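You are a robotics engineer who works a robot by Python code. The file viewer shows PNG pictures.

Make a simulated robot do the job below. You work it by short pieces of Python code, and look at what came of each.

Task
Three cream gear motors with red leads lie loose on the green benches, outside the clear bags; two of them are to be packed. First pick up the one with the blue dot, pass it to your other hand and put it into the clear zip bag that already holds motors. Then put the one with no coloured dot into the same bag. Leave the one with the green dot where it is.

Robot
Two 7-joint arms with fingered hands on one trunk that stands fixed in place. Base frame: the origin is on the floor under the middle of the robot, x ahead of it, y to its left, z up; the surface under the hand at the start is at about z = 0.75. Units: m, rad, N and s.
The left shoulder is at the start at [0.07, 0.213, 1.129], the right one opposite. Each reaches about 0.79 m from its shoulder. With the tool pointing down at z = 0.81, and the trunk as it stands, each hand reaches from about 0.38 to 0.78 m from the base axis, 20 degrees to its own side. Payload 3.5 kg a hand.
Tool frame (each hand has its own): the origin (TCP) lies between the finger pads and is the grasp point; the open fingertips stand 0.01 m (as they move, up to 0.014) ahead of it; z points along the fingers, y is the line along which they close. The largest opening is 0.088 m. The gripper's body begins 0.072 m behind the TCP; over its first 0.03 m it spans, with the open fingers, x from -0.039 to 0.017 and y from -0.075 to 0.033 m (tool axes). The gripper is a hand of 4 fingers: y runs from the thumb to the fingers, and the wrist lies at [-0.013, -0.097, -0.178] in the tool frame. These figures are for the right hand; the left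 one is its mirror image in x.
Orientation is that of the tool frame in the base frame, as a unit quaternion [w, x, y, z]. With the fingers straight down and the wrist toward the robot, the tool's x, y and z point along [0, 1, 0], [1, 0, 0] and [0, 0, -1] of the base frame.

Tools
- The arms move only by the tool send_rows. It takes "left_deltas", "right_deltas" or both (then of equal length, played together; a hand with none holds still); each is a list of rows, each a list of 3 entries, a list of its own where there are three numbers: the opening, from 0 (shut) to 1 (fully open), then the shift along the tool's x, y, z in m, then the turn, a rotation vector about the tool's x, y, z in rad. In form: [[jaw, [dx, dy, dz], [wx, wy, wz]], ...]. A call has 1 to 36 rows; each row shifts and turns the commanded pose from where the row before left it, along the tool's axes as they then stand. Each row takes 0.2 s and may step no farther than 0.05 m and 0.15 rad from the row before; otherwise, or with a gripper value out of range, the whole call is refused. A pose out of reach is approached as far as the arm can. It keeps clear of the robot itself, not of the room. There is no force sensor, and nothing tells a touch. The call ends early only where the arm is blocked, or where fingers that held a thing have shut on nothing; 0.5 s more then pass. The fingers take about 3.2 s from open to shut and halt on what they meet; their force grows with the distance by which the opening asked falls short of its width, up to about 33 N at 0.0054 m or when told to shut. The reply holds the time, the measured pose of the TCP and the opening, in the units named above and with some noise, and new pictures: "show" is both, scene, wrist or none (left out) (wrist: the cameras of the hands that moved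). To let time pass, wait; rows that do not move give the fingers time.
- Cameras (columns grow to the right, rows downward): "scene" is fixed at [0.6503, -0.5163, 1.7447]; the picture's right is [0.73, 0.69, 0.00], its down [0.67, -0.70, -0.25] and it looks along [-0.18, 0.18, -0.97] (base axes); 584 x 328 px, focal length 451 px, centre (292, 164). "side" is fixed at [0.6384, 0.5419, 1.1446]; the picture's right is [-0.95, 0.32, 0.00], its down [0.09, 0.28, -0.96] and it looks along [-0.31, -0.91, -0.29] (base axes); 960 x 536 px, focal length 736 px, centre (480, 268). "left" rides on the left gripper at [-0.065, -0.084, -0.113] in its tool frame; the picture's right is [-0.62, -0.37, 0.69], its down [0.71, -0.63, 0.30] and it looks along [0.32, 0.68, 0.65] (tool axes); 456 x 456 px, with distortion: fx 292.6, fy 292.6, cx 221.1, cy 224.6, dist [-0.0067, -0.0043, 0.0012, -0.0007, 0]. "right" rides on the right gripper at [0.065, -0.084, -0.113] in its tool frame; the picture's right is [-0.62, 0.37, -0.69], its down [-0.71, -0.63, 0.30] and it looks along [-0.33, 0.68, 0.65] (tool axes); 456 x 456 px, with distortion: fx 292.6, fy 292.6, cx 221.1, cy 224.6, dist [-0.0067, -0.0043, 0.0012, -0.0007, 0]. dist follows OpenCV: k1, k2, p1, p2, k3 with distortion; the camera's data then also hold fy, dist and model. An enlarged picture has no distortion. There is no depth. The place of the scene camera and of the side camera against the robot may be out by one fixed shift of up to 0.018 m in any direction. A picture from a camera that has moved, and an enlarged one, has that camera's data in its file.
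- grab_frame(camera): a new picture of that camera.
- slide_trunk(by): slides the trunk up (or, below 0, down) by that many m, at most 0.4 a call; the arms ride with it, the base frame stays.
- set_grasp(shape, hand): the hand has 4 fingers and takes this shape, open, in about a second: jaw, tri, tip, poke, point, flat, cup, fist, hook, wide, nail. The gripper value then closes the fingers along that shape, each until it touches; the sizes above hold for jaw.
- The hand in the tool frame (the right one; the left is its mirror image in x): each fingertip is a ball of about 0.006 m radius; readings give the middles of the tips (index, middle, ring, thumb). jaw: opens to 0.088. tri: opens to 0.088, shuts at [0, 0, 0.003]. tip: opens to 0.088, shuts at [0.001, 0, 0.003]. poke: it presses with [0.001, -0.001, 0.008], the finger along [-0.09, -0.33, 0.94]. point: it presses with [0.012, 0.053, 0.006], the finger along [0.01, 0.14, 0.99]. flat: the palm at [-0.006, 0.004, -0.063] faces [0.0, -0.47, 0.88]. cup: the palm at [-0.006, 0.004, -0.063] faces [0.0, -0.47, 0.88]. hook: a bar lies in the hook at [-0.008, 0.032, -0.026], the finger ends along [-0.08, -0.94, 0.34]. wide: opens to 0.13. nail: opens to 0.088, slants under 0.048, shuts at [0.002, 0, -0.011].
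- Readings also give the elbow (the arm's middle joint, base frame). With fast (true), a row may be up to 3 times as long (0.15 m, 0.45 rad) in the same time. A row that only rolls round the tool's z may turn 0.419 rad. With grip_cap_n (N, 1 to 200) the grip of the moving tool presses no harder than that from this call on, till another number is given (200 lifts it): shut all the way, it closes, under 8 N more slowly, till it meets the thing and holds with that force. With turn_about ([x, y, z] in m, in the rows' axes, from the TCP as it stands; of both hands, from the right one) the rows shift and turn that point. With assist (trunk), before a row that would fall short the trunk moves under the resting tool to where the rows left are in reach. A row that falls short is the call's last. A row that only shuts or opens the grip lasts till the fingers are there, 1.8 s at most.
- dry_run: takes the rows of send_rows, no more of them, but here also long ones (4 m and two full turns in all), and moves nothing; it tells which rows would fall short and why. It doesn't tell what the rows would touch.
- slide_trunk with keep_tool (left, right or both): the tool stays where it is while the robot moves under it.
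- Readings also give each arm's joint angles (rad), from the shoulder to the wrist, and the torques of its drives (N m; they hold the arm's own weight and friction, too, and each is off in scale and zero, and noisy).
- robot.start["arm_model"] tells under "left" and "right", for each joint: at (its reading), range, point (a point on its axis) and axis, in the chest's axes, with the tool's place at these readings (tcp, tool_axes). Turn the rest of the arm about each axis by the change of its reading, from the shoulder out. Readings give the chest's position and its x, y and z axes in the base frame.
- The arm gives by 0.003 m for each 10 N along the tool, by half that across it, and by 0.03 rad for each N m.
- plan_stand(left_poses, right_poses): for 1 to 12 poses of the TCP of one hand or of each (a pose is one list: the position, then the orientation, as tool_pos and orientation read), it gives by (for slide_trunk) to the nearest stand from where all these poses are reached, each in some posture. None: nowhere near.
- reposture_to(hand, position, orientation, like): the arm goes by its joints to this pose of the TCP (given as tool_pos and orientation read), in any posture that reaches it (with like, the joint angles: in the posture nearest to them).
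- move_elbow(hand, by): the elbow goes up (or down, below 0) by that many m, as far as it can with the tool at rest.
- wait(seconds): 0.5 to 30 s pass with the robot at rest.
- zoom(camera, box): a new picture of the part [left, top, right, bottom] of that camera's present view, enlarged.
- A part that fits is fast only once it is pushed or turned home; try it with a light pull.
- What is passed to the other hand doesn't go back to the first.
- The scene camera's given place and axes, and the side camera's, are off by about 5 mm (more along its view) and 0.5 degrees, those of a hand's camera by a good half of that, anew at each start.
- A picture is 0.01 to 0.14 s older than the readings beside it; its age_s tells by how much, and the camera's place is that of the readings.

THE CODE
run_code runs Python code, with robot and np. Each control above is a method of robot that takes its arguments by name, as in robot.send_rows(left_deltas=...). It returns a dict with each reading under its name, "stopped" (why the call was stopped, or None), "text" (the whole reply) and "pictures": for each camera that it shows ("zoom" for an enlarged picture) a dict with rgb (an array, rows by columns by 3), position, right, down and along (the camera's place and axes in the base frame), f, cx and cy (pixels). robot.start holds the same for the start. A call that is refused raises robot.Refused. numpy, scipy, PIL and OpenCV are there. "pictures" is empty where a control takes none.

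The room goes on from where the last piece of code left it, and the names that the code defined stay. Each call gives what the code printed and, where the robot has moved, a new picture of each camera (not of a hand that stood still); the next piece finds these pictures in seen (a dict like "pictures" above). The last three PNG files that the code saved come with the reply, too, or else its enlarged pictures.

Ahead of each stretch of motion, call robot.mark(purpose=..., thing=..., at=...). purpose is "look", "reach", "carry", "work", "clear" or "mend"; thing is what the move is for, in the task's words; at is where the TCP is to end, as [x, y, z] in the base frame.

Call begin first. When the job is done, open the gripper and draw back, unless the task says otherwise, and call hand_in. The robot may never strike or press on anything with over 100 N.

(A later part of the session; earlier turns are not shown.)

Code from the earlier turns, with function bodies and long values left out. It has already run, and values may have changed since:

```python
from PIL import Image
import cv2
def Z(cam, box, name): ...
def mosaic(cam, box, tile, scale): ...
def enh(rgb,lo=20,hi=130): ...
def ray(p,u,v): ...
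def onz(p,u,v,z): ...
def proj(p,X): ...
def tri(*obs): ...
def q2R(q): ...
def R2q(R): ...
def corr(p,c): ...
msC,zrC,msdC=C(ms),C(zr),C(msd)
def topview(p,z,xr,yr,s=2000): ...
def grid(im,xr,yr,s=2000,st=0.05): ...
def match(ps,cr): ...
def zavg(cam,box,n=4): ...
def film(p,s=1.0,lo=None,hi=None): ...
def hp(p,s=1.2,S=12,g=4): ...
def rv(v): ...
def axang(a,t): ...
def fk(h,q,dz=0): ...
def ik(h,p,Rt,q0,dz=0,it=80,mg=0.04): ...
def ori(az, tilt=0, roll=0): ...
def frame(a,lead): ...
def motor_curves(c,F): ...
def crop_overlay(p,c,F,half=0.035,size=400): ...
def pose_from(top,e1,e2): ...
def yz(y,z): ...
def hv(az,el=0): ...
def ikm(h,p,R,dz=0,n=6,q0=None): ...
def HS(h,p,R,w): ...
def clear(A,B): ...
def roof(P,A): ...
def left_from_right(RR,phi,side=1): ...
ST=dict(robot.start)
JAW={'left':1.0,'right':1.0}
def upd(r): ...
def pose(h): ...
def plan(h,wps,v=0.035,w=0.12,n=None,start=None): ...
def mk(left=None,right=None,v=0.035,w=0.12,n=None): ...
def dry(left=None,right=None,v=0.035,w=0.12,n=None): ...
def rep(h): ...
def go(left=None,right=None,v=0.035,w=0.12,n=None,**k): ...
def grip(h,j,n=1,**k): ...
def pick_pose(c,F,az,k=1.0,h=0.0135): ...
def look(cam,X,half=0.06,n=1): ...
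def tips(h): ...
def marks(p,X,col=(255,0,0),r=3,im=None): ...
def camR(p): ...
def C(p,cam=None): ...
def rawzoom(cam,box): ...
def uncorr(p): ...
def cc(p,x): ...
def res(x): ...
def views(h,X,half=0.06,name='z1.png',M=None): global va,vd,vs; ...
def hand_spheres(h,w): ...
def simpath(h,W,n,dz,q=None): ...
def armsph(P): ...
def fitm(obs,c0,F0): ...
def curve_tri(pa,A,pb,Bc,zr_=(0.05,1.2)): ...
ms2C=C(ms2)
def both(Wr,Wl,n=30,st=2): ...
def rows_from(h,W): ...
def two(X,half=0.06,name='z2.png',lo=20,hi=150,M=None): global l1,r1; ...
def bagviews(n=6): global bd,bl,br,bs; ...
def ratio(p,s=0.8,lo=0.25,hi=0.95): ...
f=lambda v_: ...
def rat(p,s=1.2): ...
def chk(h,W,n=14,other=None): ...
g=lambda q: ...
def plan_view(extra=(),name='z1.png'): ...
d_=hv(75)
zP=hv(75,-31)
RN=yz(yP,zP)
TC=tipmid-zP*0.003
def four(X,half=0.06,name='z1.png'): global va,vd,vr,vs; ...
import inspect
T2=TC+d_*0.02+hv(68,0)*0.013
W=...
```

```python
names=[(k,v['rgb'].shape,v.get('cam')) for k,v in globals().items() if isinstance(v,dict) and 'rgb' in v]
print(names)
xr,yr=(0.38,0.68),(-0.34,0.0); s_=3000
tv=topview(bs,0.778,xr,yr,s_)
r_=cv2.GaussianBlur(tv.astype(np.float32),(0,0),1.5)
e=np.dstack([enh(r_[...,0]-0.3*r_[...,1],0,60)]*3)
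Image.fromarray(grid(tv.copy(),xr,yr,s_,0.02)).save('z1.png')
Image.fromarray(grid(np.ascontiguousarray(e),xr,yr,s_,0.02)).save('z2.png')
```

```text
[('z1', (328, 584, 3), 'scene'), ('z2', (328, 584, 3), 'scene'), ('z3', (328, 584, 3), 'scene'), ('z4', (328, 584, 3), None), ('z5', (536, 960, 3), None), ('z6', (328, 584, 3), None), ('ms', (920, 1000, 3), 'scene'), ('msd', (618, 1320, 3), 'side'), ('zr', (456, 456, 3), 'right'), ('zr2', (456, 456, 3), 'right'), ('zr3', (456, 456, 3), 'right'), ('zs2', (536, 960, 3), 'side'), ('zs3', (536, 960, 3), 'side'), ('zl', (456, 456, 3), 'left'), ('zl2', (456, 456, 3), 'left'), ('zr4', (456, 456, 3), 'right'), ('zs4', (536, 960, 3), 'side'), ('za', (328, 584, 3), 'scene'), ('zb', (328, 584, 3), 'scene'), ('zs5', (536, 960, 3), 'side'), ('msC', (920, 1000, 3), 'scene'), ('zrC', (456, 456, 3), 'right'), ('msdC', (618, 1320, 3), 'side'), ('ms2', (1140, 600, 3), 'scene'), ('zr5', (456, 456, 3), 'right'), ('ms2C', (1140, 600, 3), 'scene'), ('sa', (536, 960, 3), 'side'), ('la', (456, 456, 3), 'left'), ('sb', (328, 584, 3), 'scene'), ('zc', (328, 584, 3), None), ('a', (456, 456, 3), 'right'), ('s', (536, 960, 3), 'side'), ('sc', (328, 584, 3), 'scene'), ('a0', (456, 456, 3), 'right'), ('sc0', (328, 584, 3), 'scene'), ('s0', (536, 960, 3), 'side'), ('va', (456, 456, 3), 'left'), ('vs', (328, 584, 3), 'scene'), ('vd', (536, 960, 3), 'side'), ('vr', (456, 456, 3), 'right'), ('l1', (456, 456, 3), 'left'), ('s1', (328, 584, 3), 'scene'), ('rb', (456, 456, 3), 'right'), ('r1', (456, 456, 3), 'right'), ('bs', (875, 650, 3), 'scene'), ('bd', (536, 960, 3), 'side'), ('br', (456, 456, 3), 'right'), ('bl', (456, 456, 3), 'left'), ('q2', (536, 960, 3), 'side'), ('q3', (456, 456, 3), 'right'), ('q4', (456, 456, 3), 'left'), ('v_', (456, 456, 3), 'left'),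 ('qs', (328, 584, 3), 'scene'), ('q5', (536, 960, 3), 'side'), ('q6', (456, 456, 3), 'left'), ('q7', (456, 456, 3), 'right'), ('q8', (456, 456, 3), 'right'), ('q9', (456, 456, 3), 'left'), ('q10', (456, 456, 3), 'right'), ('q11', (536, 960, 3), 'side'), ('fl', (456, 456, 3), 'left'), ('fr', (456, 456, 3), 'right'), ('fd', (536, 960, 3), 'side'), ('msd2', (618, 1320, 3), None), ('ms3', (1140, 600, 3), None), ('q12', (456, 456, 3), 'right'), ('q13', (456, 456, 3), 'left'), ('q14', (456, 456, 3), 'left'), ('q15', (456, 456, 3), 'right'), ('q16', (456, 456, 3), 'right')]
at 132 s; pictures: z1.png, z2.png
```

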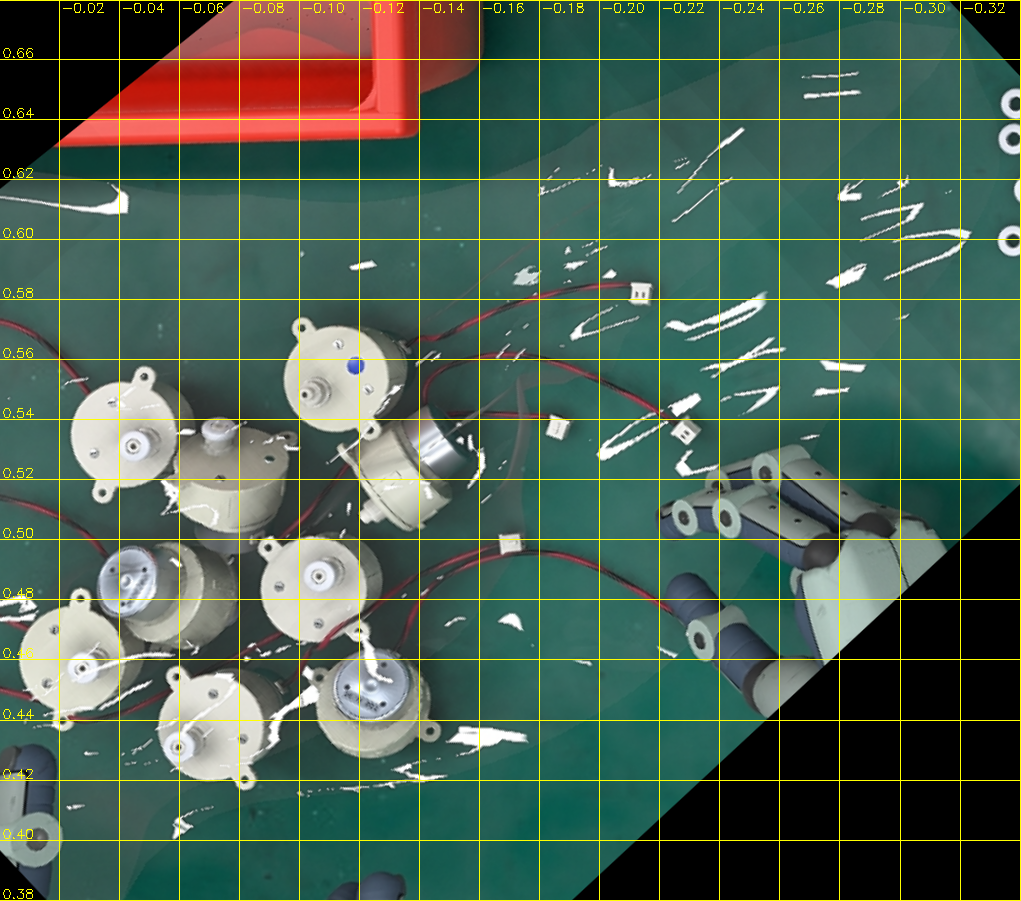

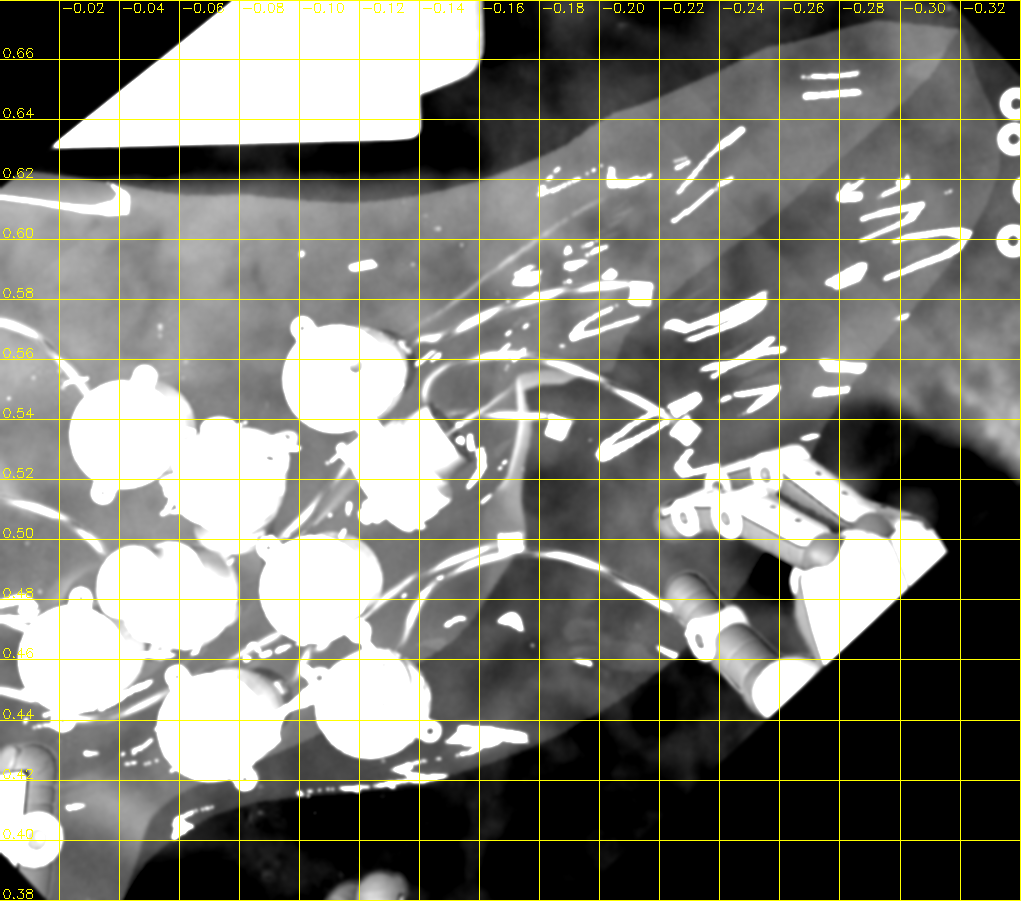

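```python
out=[]
for m in (msC,ms2C):
    tv0=topview(m,0.778,xr,yr,s_)
    r0=cv2.GaussianBlur(tv0.astype(np.float32),(0,0),1.5)
    e0=np.dstack([enh(r0[...,0]-0.3*r0[...,1],0,60)]*3)
    out.append((grid(tv0.copy(),xr,yr,s_,0.02),grid(np.ascontiguousarray(e0),xr,yr,s_,0.02)))
Image.fromarray(out[0][0]).save('z1.png'); Image.fromarray(out[0][1]).save('z2.png'); Image.fromarray(out[1][1]).save('z3.png')
```

```text
at 132 s; pictures: z1.png, z2.png, z3.png
```

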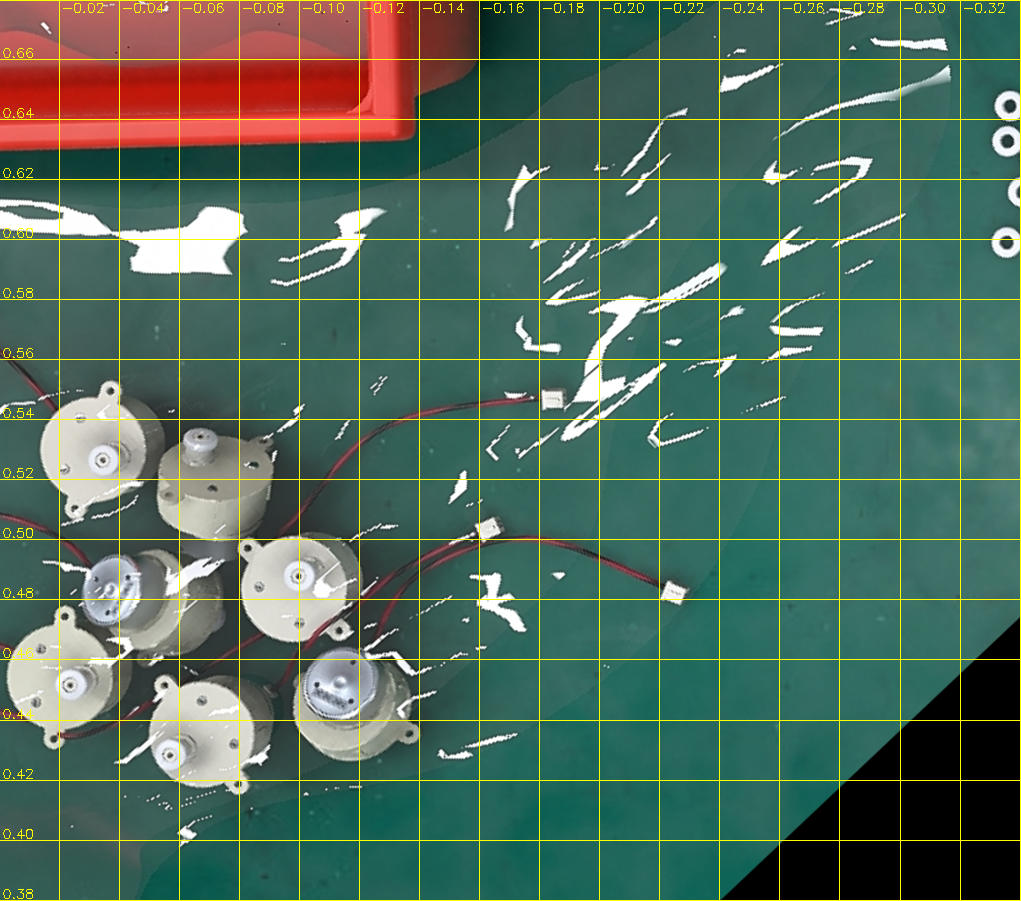

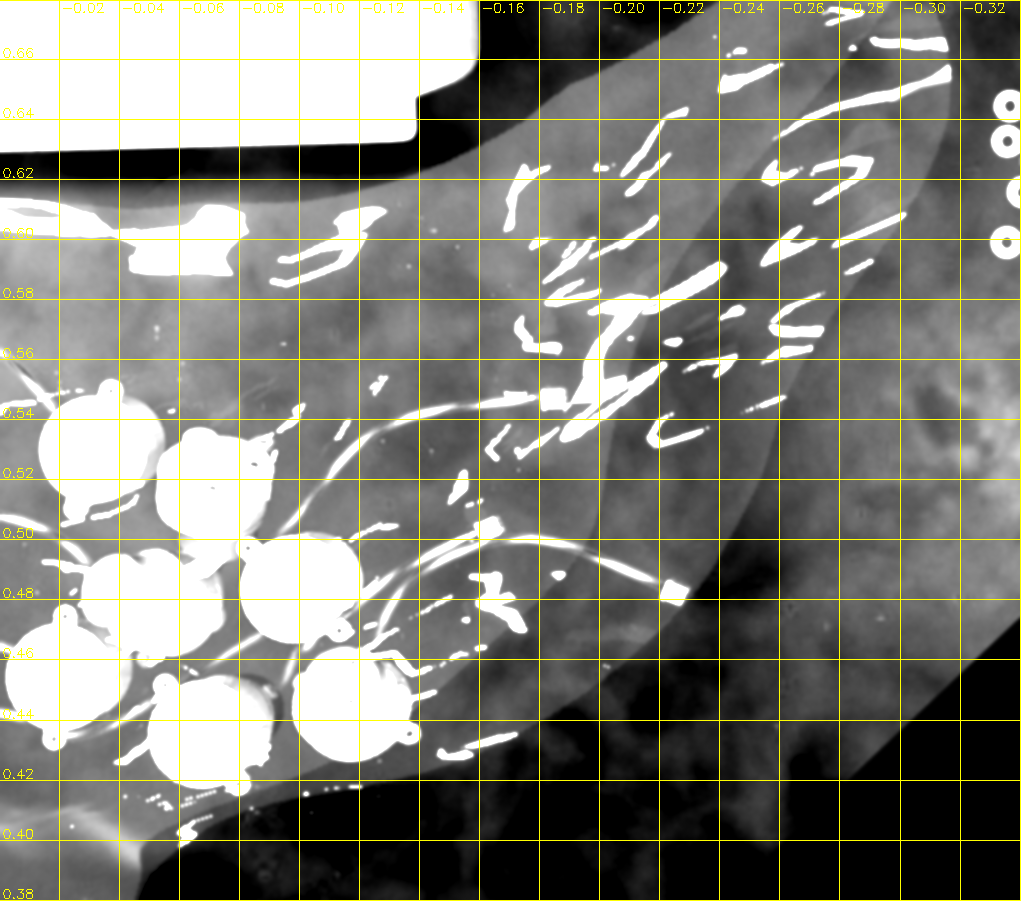

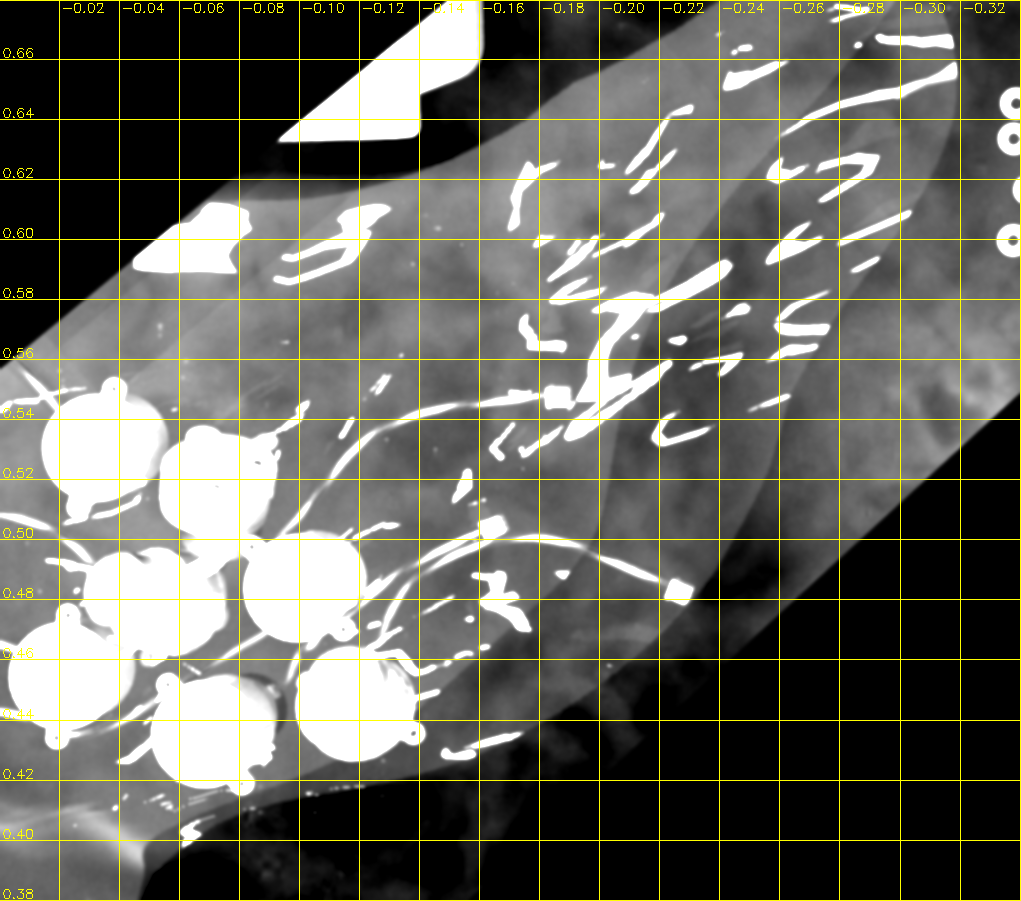

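```python
X4=np.array([0.448,-0.124,0.775])
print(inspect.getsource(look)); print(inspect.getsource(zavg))
def box(cam,X,half):
    f=robot.grab_frame(camera=cam)['pictures'][cam]; f['cam']=cam; f=C(f)
    u,v=proj(f,X)[:2]; d=np.dot(X-np.array(f['position']),f['along']); h=half*f['f']/d
    H,Wd=f['rgb'].shape[:2]
    return u,v,h,H,Wd
for cam in ('left','scene','side','right'): print(cam,box(cam,X4,0.045))
four(X4,0.045)
```

```text
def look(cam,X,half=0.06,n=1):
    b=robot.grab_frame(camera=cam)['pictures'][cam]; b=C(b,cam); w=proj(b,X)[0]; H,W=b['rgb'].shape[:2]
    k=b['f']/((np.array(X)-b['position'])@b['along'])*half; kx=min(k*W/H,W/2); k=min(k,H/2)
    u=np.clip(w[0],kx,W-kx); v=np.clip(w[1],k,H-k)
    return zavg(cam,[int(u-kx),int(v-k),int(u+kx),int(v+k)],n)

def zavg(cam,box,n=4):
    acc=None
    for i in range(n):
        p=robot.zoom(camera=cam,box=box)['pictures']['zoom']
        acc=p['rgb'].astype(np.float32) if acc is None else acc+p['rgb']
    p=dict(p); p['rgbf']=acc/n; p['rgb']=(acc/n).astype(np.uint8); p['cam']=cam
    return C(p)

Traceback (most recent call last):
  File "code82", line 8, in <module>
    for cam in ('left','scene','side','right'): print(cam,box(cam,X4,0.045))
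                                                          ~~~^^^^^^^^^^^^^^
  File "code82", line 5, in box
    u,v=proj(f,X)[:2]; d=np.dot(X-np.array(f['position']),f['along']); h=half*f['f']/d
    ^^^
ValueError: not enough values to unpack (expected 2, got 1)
at 132 s; pictures: none, as the robot has not moved
```

```python
w1=look('left',X4,0.05,8); w2=look('scene',X4,0.04,8); w3=look('side',X4,0.035,8); w4=look('right',X4+np.array([0.02,0,0]),0.05,8)
def both(p,lo=-15,hi=60,k=0.45):
    r=cv2.GaussianBlur(p['rgbf'],(0,0),0.7)
    return np.hstack([p['rgb'],np.dstack([enh(r[...,0]-k*r[...,1],lo,hi)]*3)])
Image.fromarray(cv2.resize(np.vstack([both(w1,-20,30),both(w4,-20,40)]),None,fx=1.5,fy=1.5)).save('z1.png')
Image.fromarray(cv2.resize(np.vstack([w2['rgb'],both(w2,-15,40)[:,584:]]),None,fx=2,fy=2)).save('z2.png')
Image.fromarray(np.vstack([w3['rgb'],both(w3,-15,50)[:,960:]])).save('z3.png')
```

```text
at 132 s; pictures: z1.png, z2.png, z3.png
```

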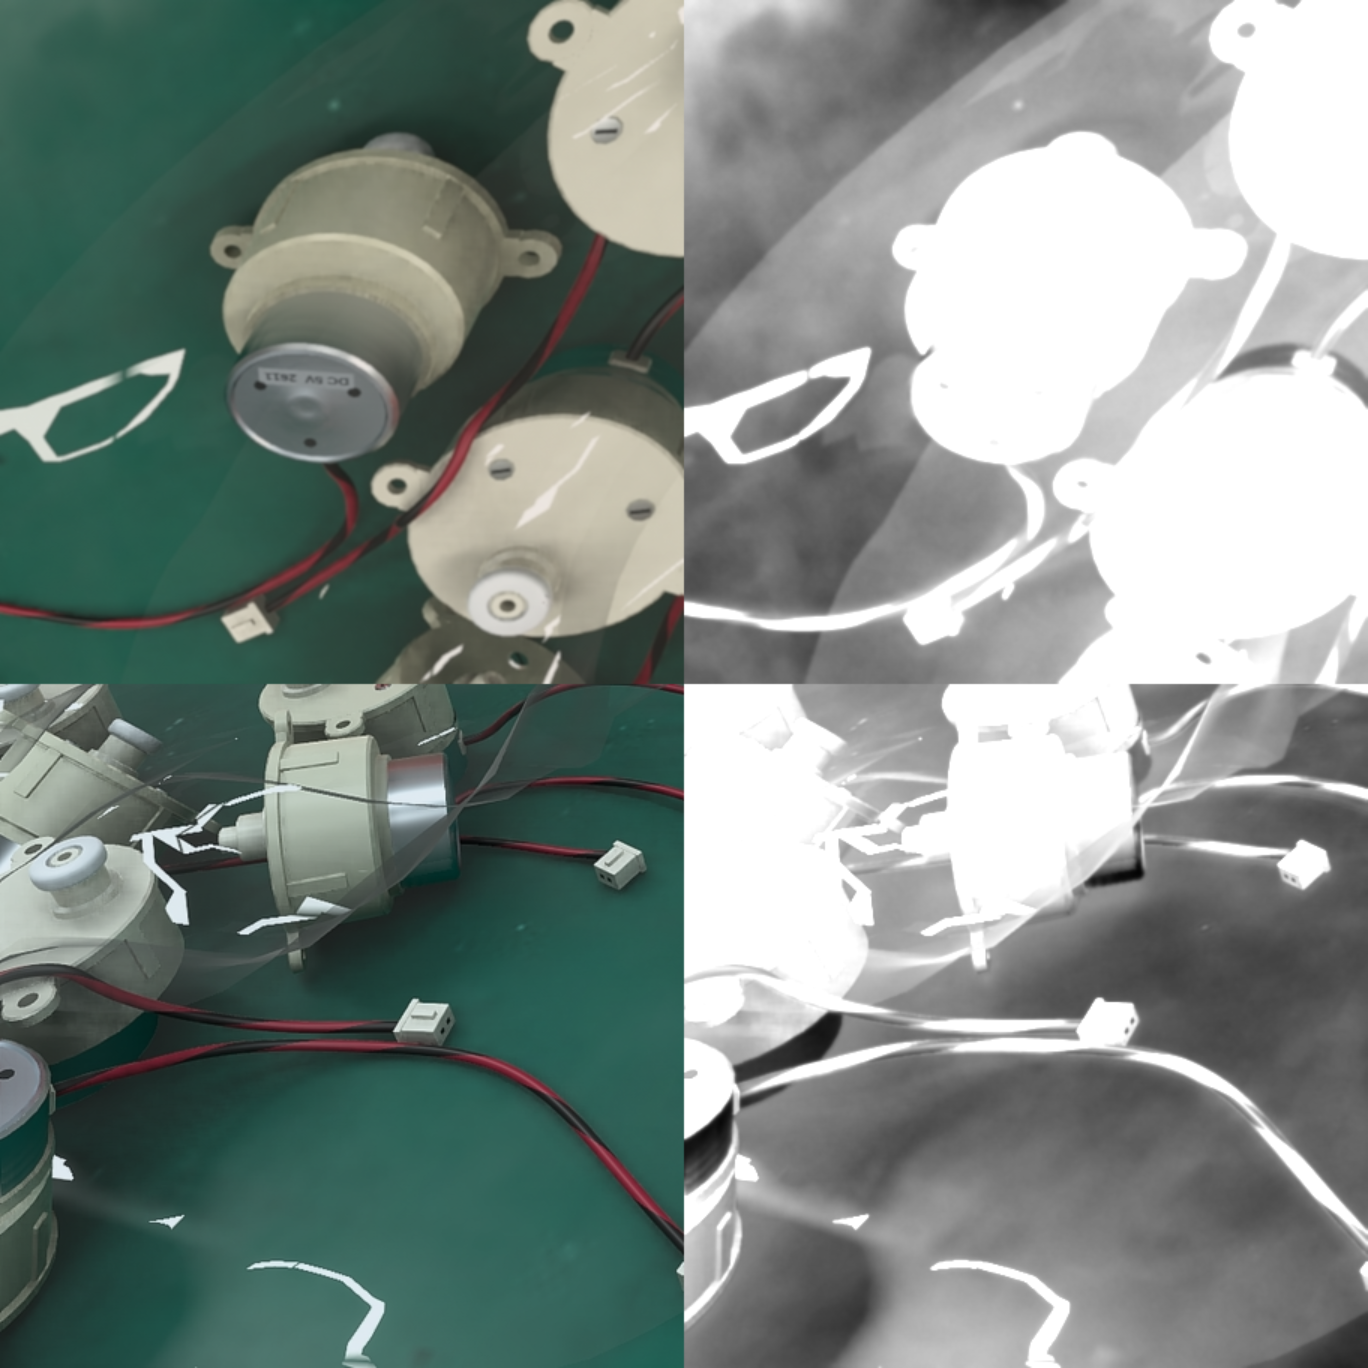

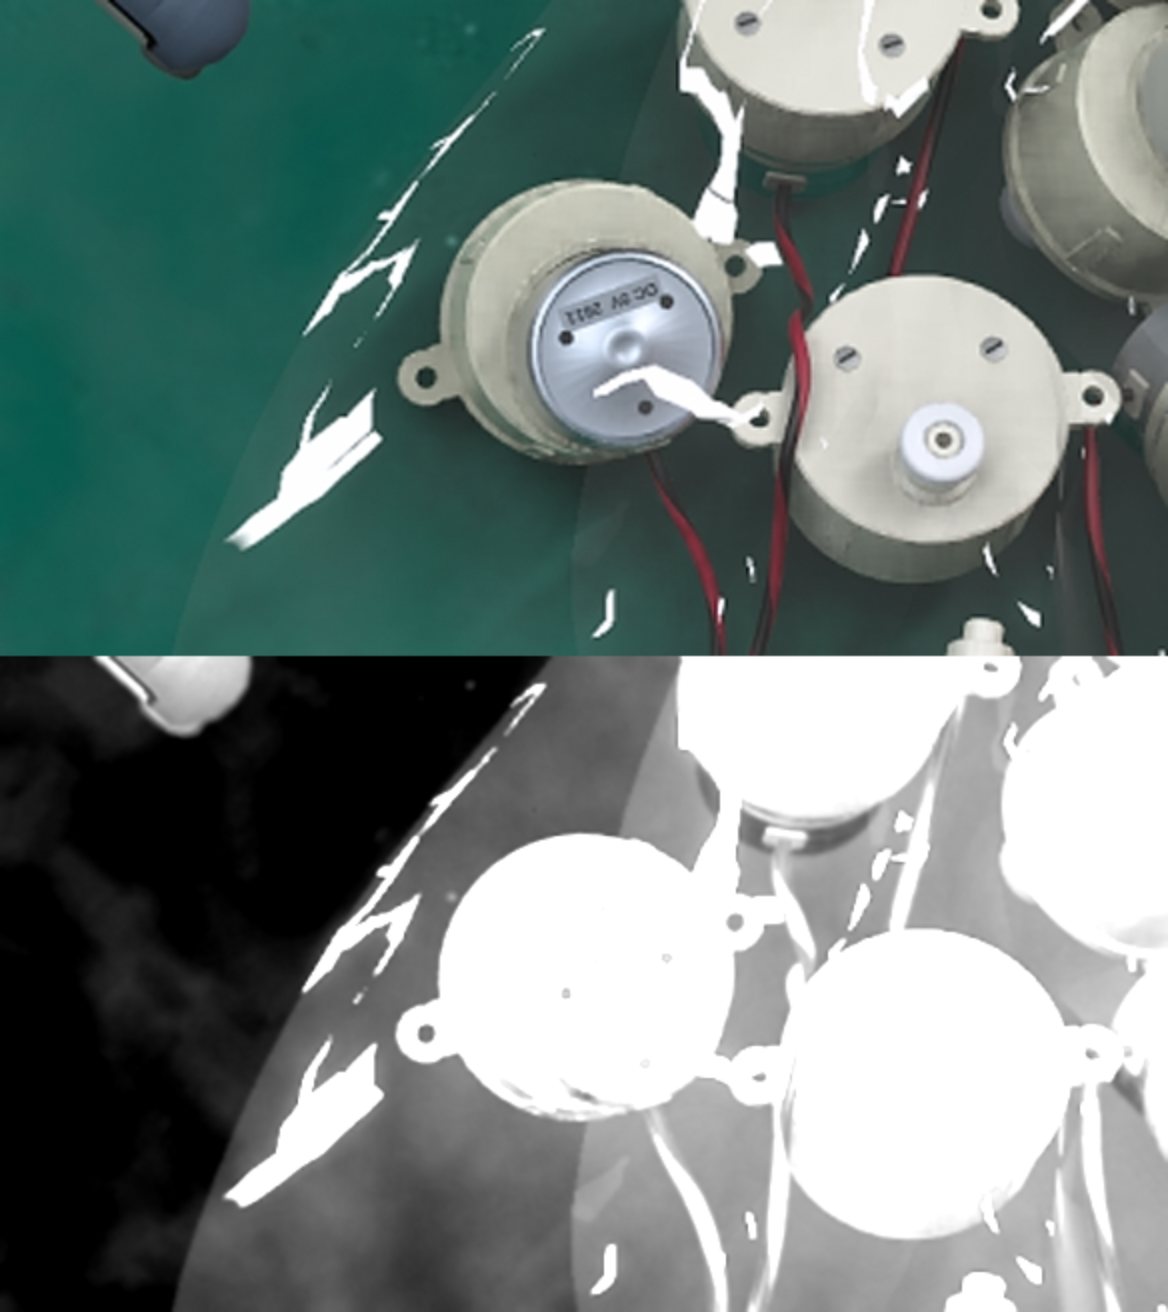

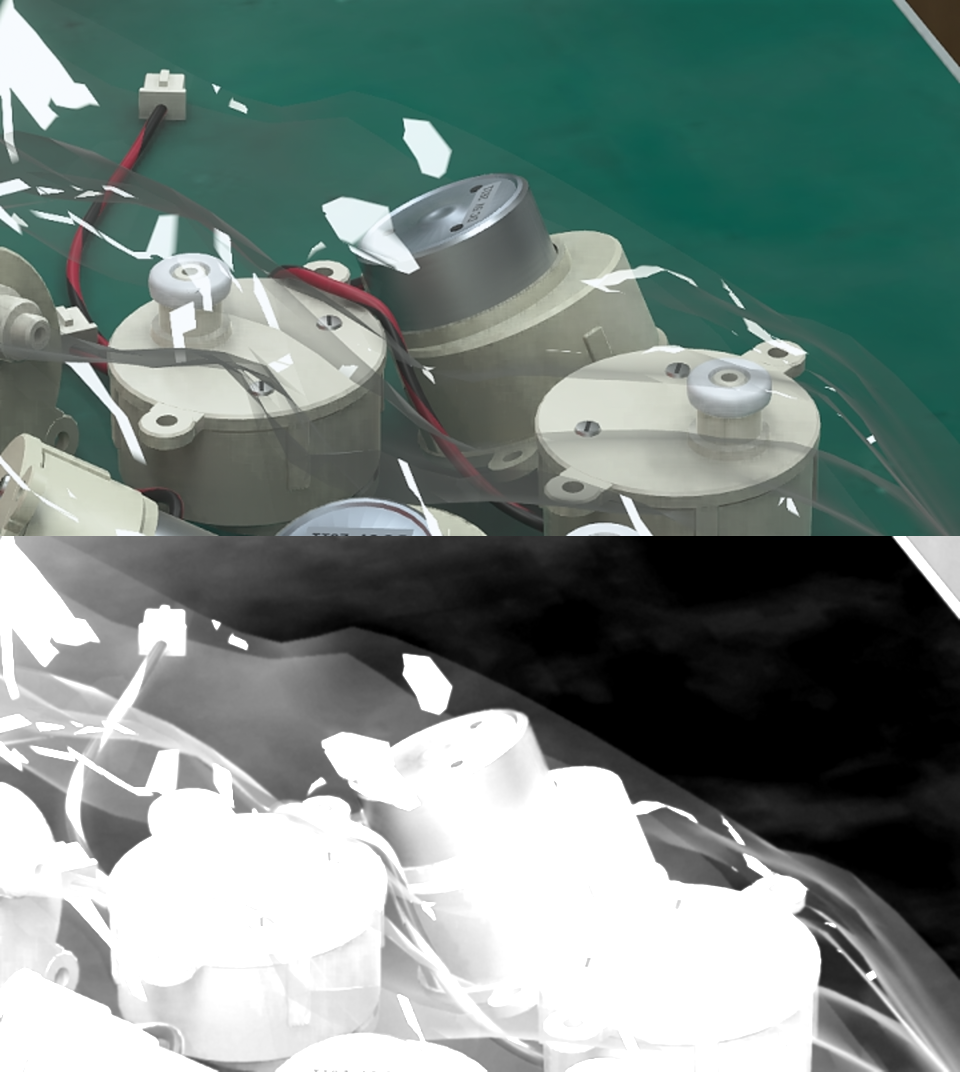

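```python
L1=np.array([(545,95),(460,170),(285,345),(240,465),(165,560),(130,660)])/1.5
L2=np.array([(680,10),(650,90),(620,180),(590,390),(580,470),(572,600),(578,656)])/2
try:
    res=curve_tri(w1,L1,w2,L2); print(res)
except Exception as ex: print(ex)
# m4 can centre, ears
print(tri((w1,306/1.5,408/1.5),(w2,624/2,345/2),(w3,440,213)))
print(tri((w1,233/1.5,250/1.5),(w2,426/2,377/2)))
print(tri((w1,529/1.5,258/1.5),(w2,735/2,266/2),(w3,513,457)))
```

```text
[[ 0.4289 -0.0915  0.7666  0.0611]
 [ 0.4331 -0.1033  0.767   4.6485]
 [ 0.4371 -0.1198  0.8008 22.3179]
 [ 0.4452 -0.1244  0.8179  1.5992]
 [ 0.4487 -0.1313  0.8334  2.4798]
 [ 0.4474 -0.1242  0.8645  0.202 ]]
(array([ 0.4525, -0.1267,  0.7837]), [0.0012, 0.0009, 0.0007])
(array([ 0.4316, -0.1365,  0.7594]), [0.0009, 0.0009])
(array([ 0.4507, -0.1004,  0.7618]), [0.0012, 0.001, 0.0004])
at 132 s; pictures: none, as the robot has not moved
```

```python
L3=[(0,15),(140,70),(280,106),(355,92),(440,127),(540,180),(700,280),(830,345),(900,410)]
print(curve_tri(w2,L2,w3,L3))
print(curve_tri(w1,L1,w3,L3))
Ll=np.array([(545,30),(440,145),(305,335),(230,480),(175,650)])/2
print(np.array([onz(w2,u,v,0.752) for u,v in Ll]))
```

```text
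[[ 0.4293 -0.09    0.7887  0.7004]
 [ 0.4339 -0.1007  0.7893  1.3695]
 [ 0.4393 -0.1125  0.7901  0.8173]
 [ 0.4556 -0.1369  0.7934  0.9143]
 [ 0.4614 -0.1451  0.7926  0.5341]
 [ 0.471  -0.1566  0.788   0.9018]
 [ 0.4763 -0.1616  0.7884  1.1174]]
[[ 0.4249 -0.0868  0.7867  1.0513]
 [ 0.429  -0.0981  0.7857  1.2947]
 [ 0.4408 -0.1251  0.7872  1.1426]
 [ 0.4535 -0.1357  0.7928  0.8967]
 [ 0.4662 -0.1557  0.7867  0.4217]
 [ 0.4813 -0.1689  0.7874  1.0752]]
[[ 0.4101 -0.0875  0.752 ]
 [ 0.4109 -0.1085  0.752 ]
 [ 0.4158 -0.1394  0.752 ]
 [ 0.4221 -0.1604  0.752 ]
 [ 0.4324 -0.1819  0.752 ]]
at 132 s; pictures: none, as the robot has not moved
```

```python
r=go(right=[(np.array([0.49,-0.33,0.89]),RN,1.0)],v=0.014)
bagviews()
print(tips('right')); print(tips('left')); print(ST['right_opening'],ST['left_opening'])
```

```text
stopped: None clock 134.3 chest [0.0024, -0.0026, 1.0592]
right err [-0.0015 -0.0006 -0.0015] 0.007
right pos [0.4885, -0.3306, 0.8885] open 0.07 q [2.663, 1.152, -0.372, 1.838, -0.656, -0.309, -0.428] elbow [0.1454, -0.4885, 1.1462] 
  tips [[0.0065, 0.042, 0.003], [-0.007, 0.0414, 0.0038], [-0.0208, -0.0066, -0.0461], [-0.0001, -0.0408, 0.0017]] 
  tau [7.86, -10.11, 4.71, -1.4, -1.45, -0.05, 0.05]
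[[ 0.5296 -0.3306  0.8999]
 [ 0.5301 -0.3372  0.888 ]
 [ 0.4737 -0.3791  0.8938]
 [ 0.4492 -0.3234  0.8803]]
[[ 0.4194 -0.1763  0.918 ]
 [ 0.4253 -0.1877  0.9257]
 [ 0.4177 -0.1545  0.9946]
 [ 0.4725 -0.1163  0.9783]]
0.07 0.0861
at 134 s; pictures: scene, right, side, z1.png, z2.png, z3.png
```

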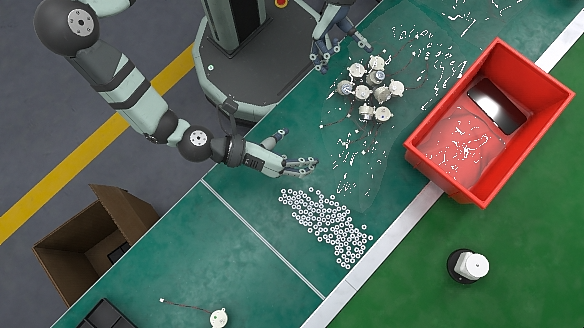

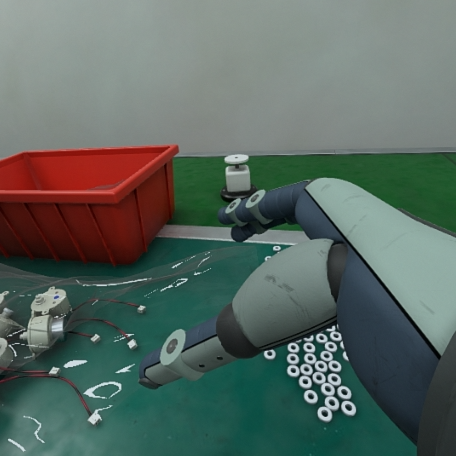

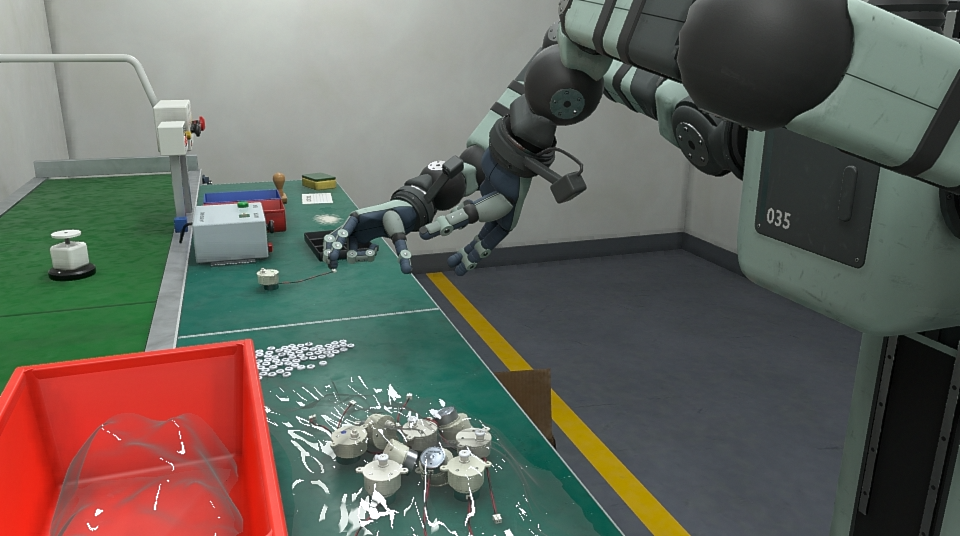

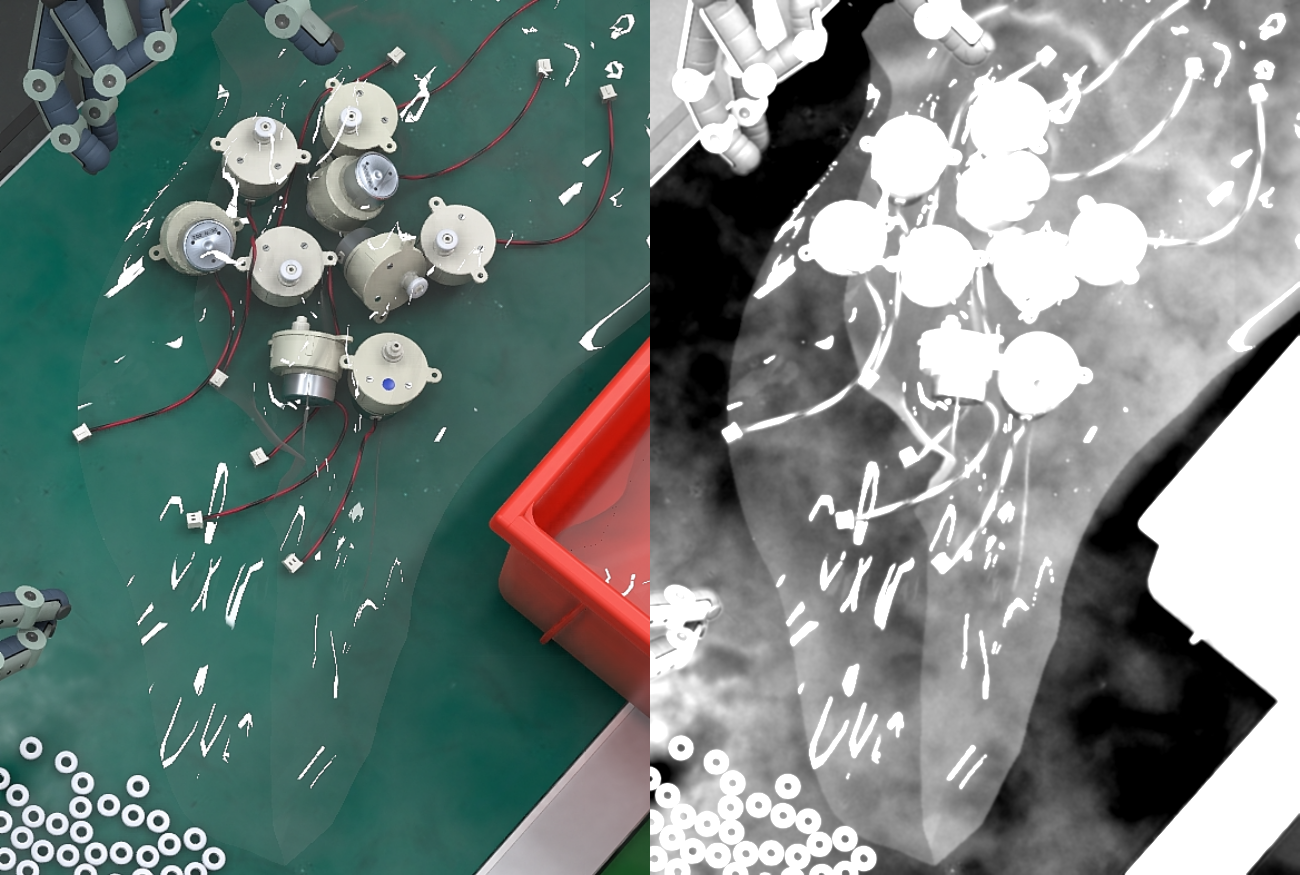

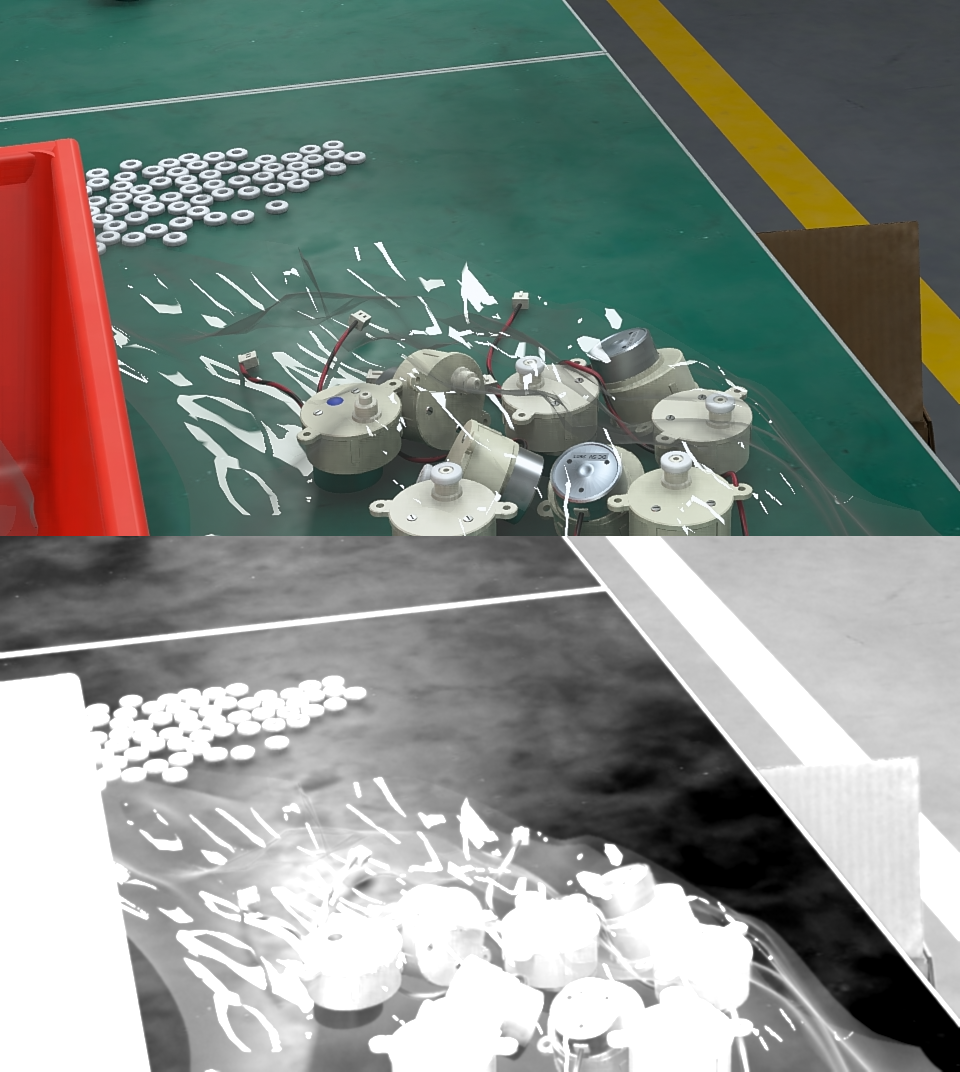

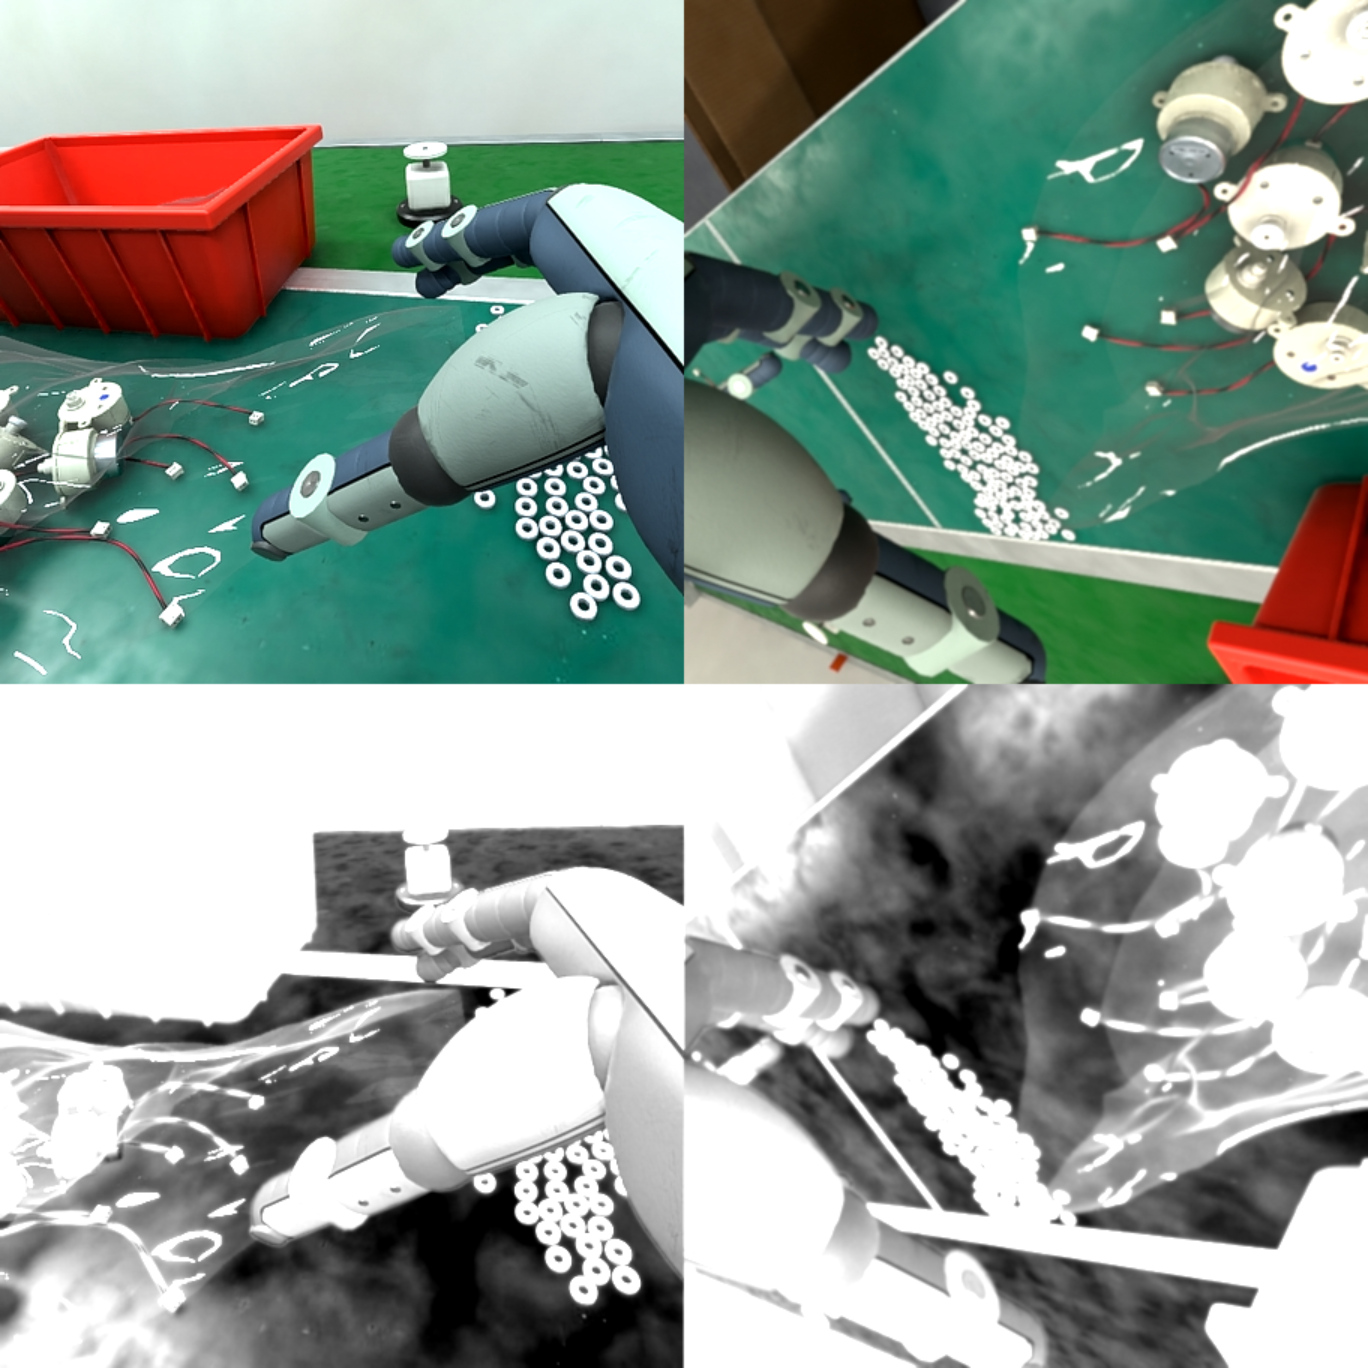

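```python
s0_=robot.start['pictures']['scene']['rgb']; s1_=robot.grab_frame(camera='scene')['pictures']['scene']['rgb']
d0_=robot.start['pictures']['side']['rgb']; d1_=robot.grab_frame(camera='side')['pictures']['side']['rgb']
df=lambda a,b:np.clip(np.abs(a.astype(int)-b.astype(int))*3,0,255).astype(np.uint8)
g=robot.zoom(camera='scene',box=[150,274,246,328])['pictures']['zoom']['rgb']
Image.fromarray(np.vstack([np.hstack([s0_,s1_]),np.hstack([df(s0_,s1_),g])])).save('z1.png')
Image.fromarray(np.vstack([d0_,df(d0_,d1_)])).save('z2.png')
four(np.array([0.535,-0.135,0.77]),0.06,'z3.png')
```

```text
at 134 s; pictures: z1.png, z2.png, z3.png
```

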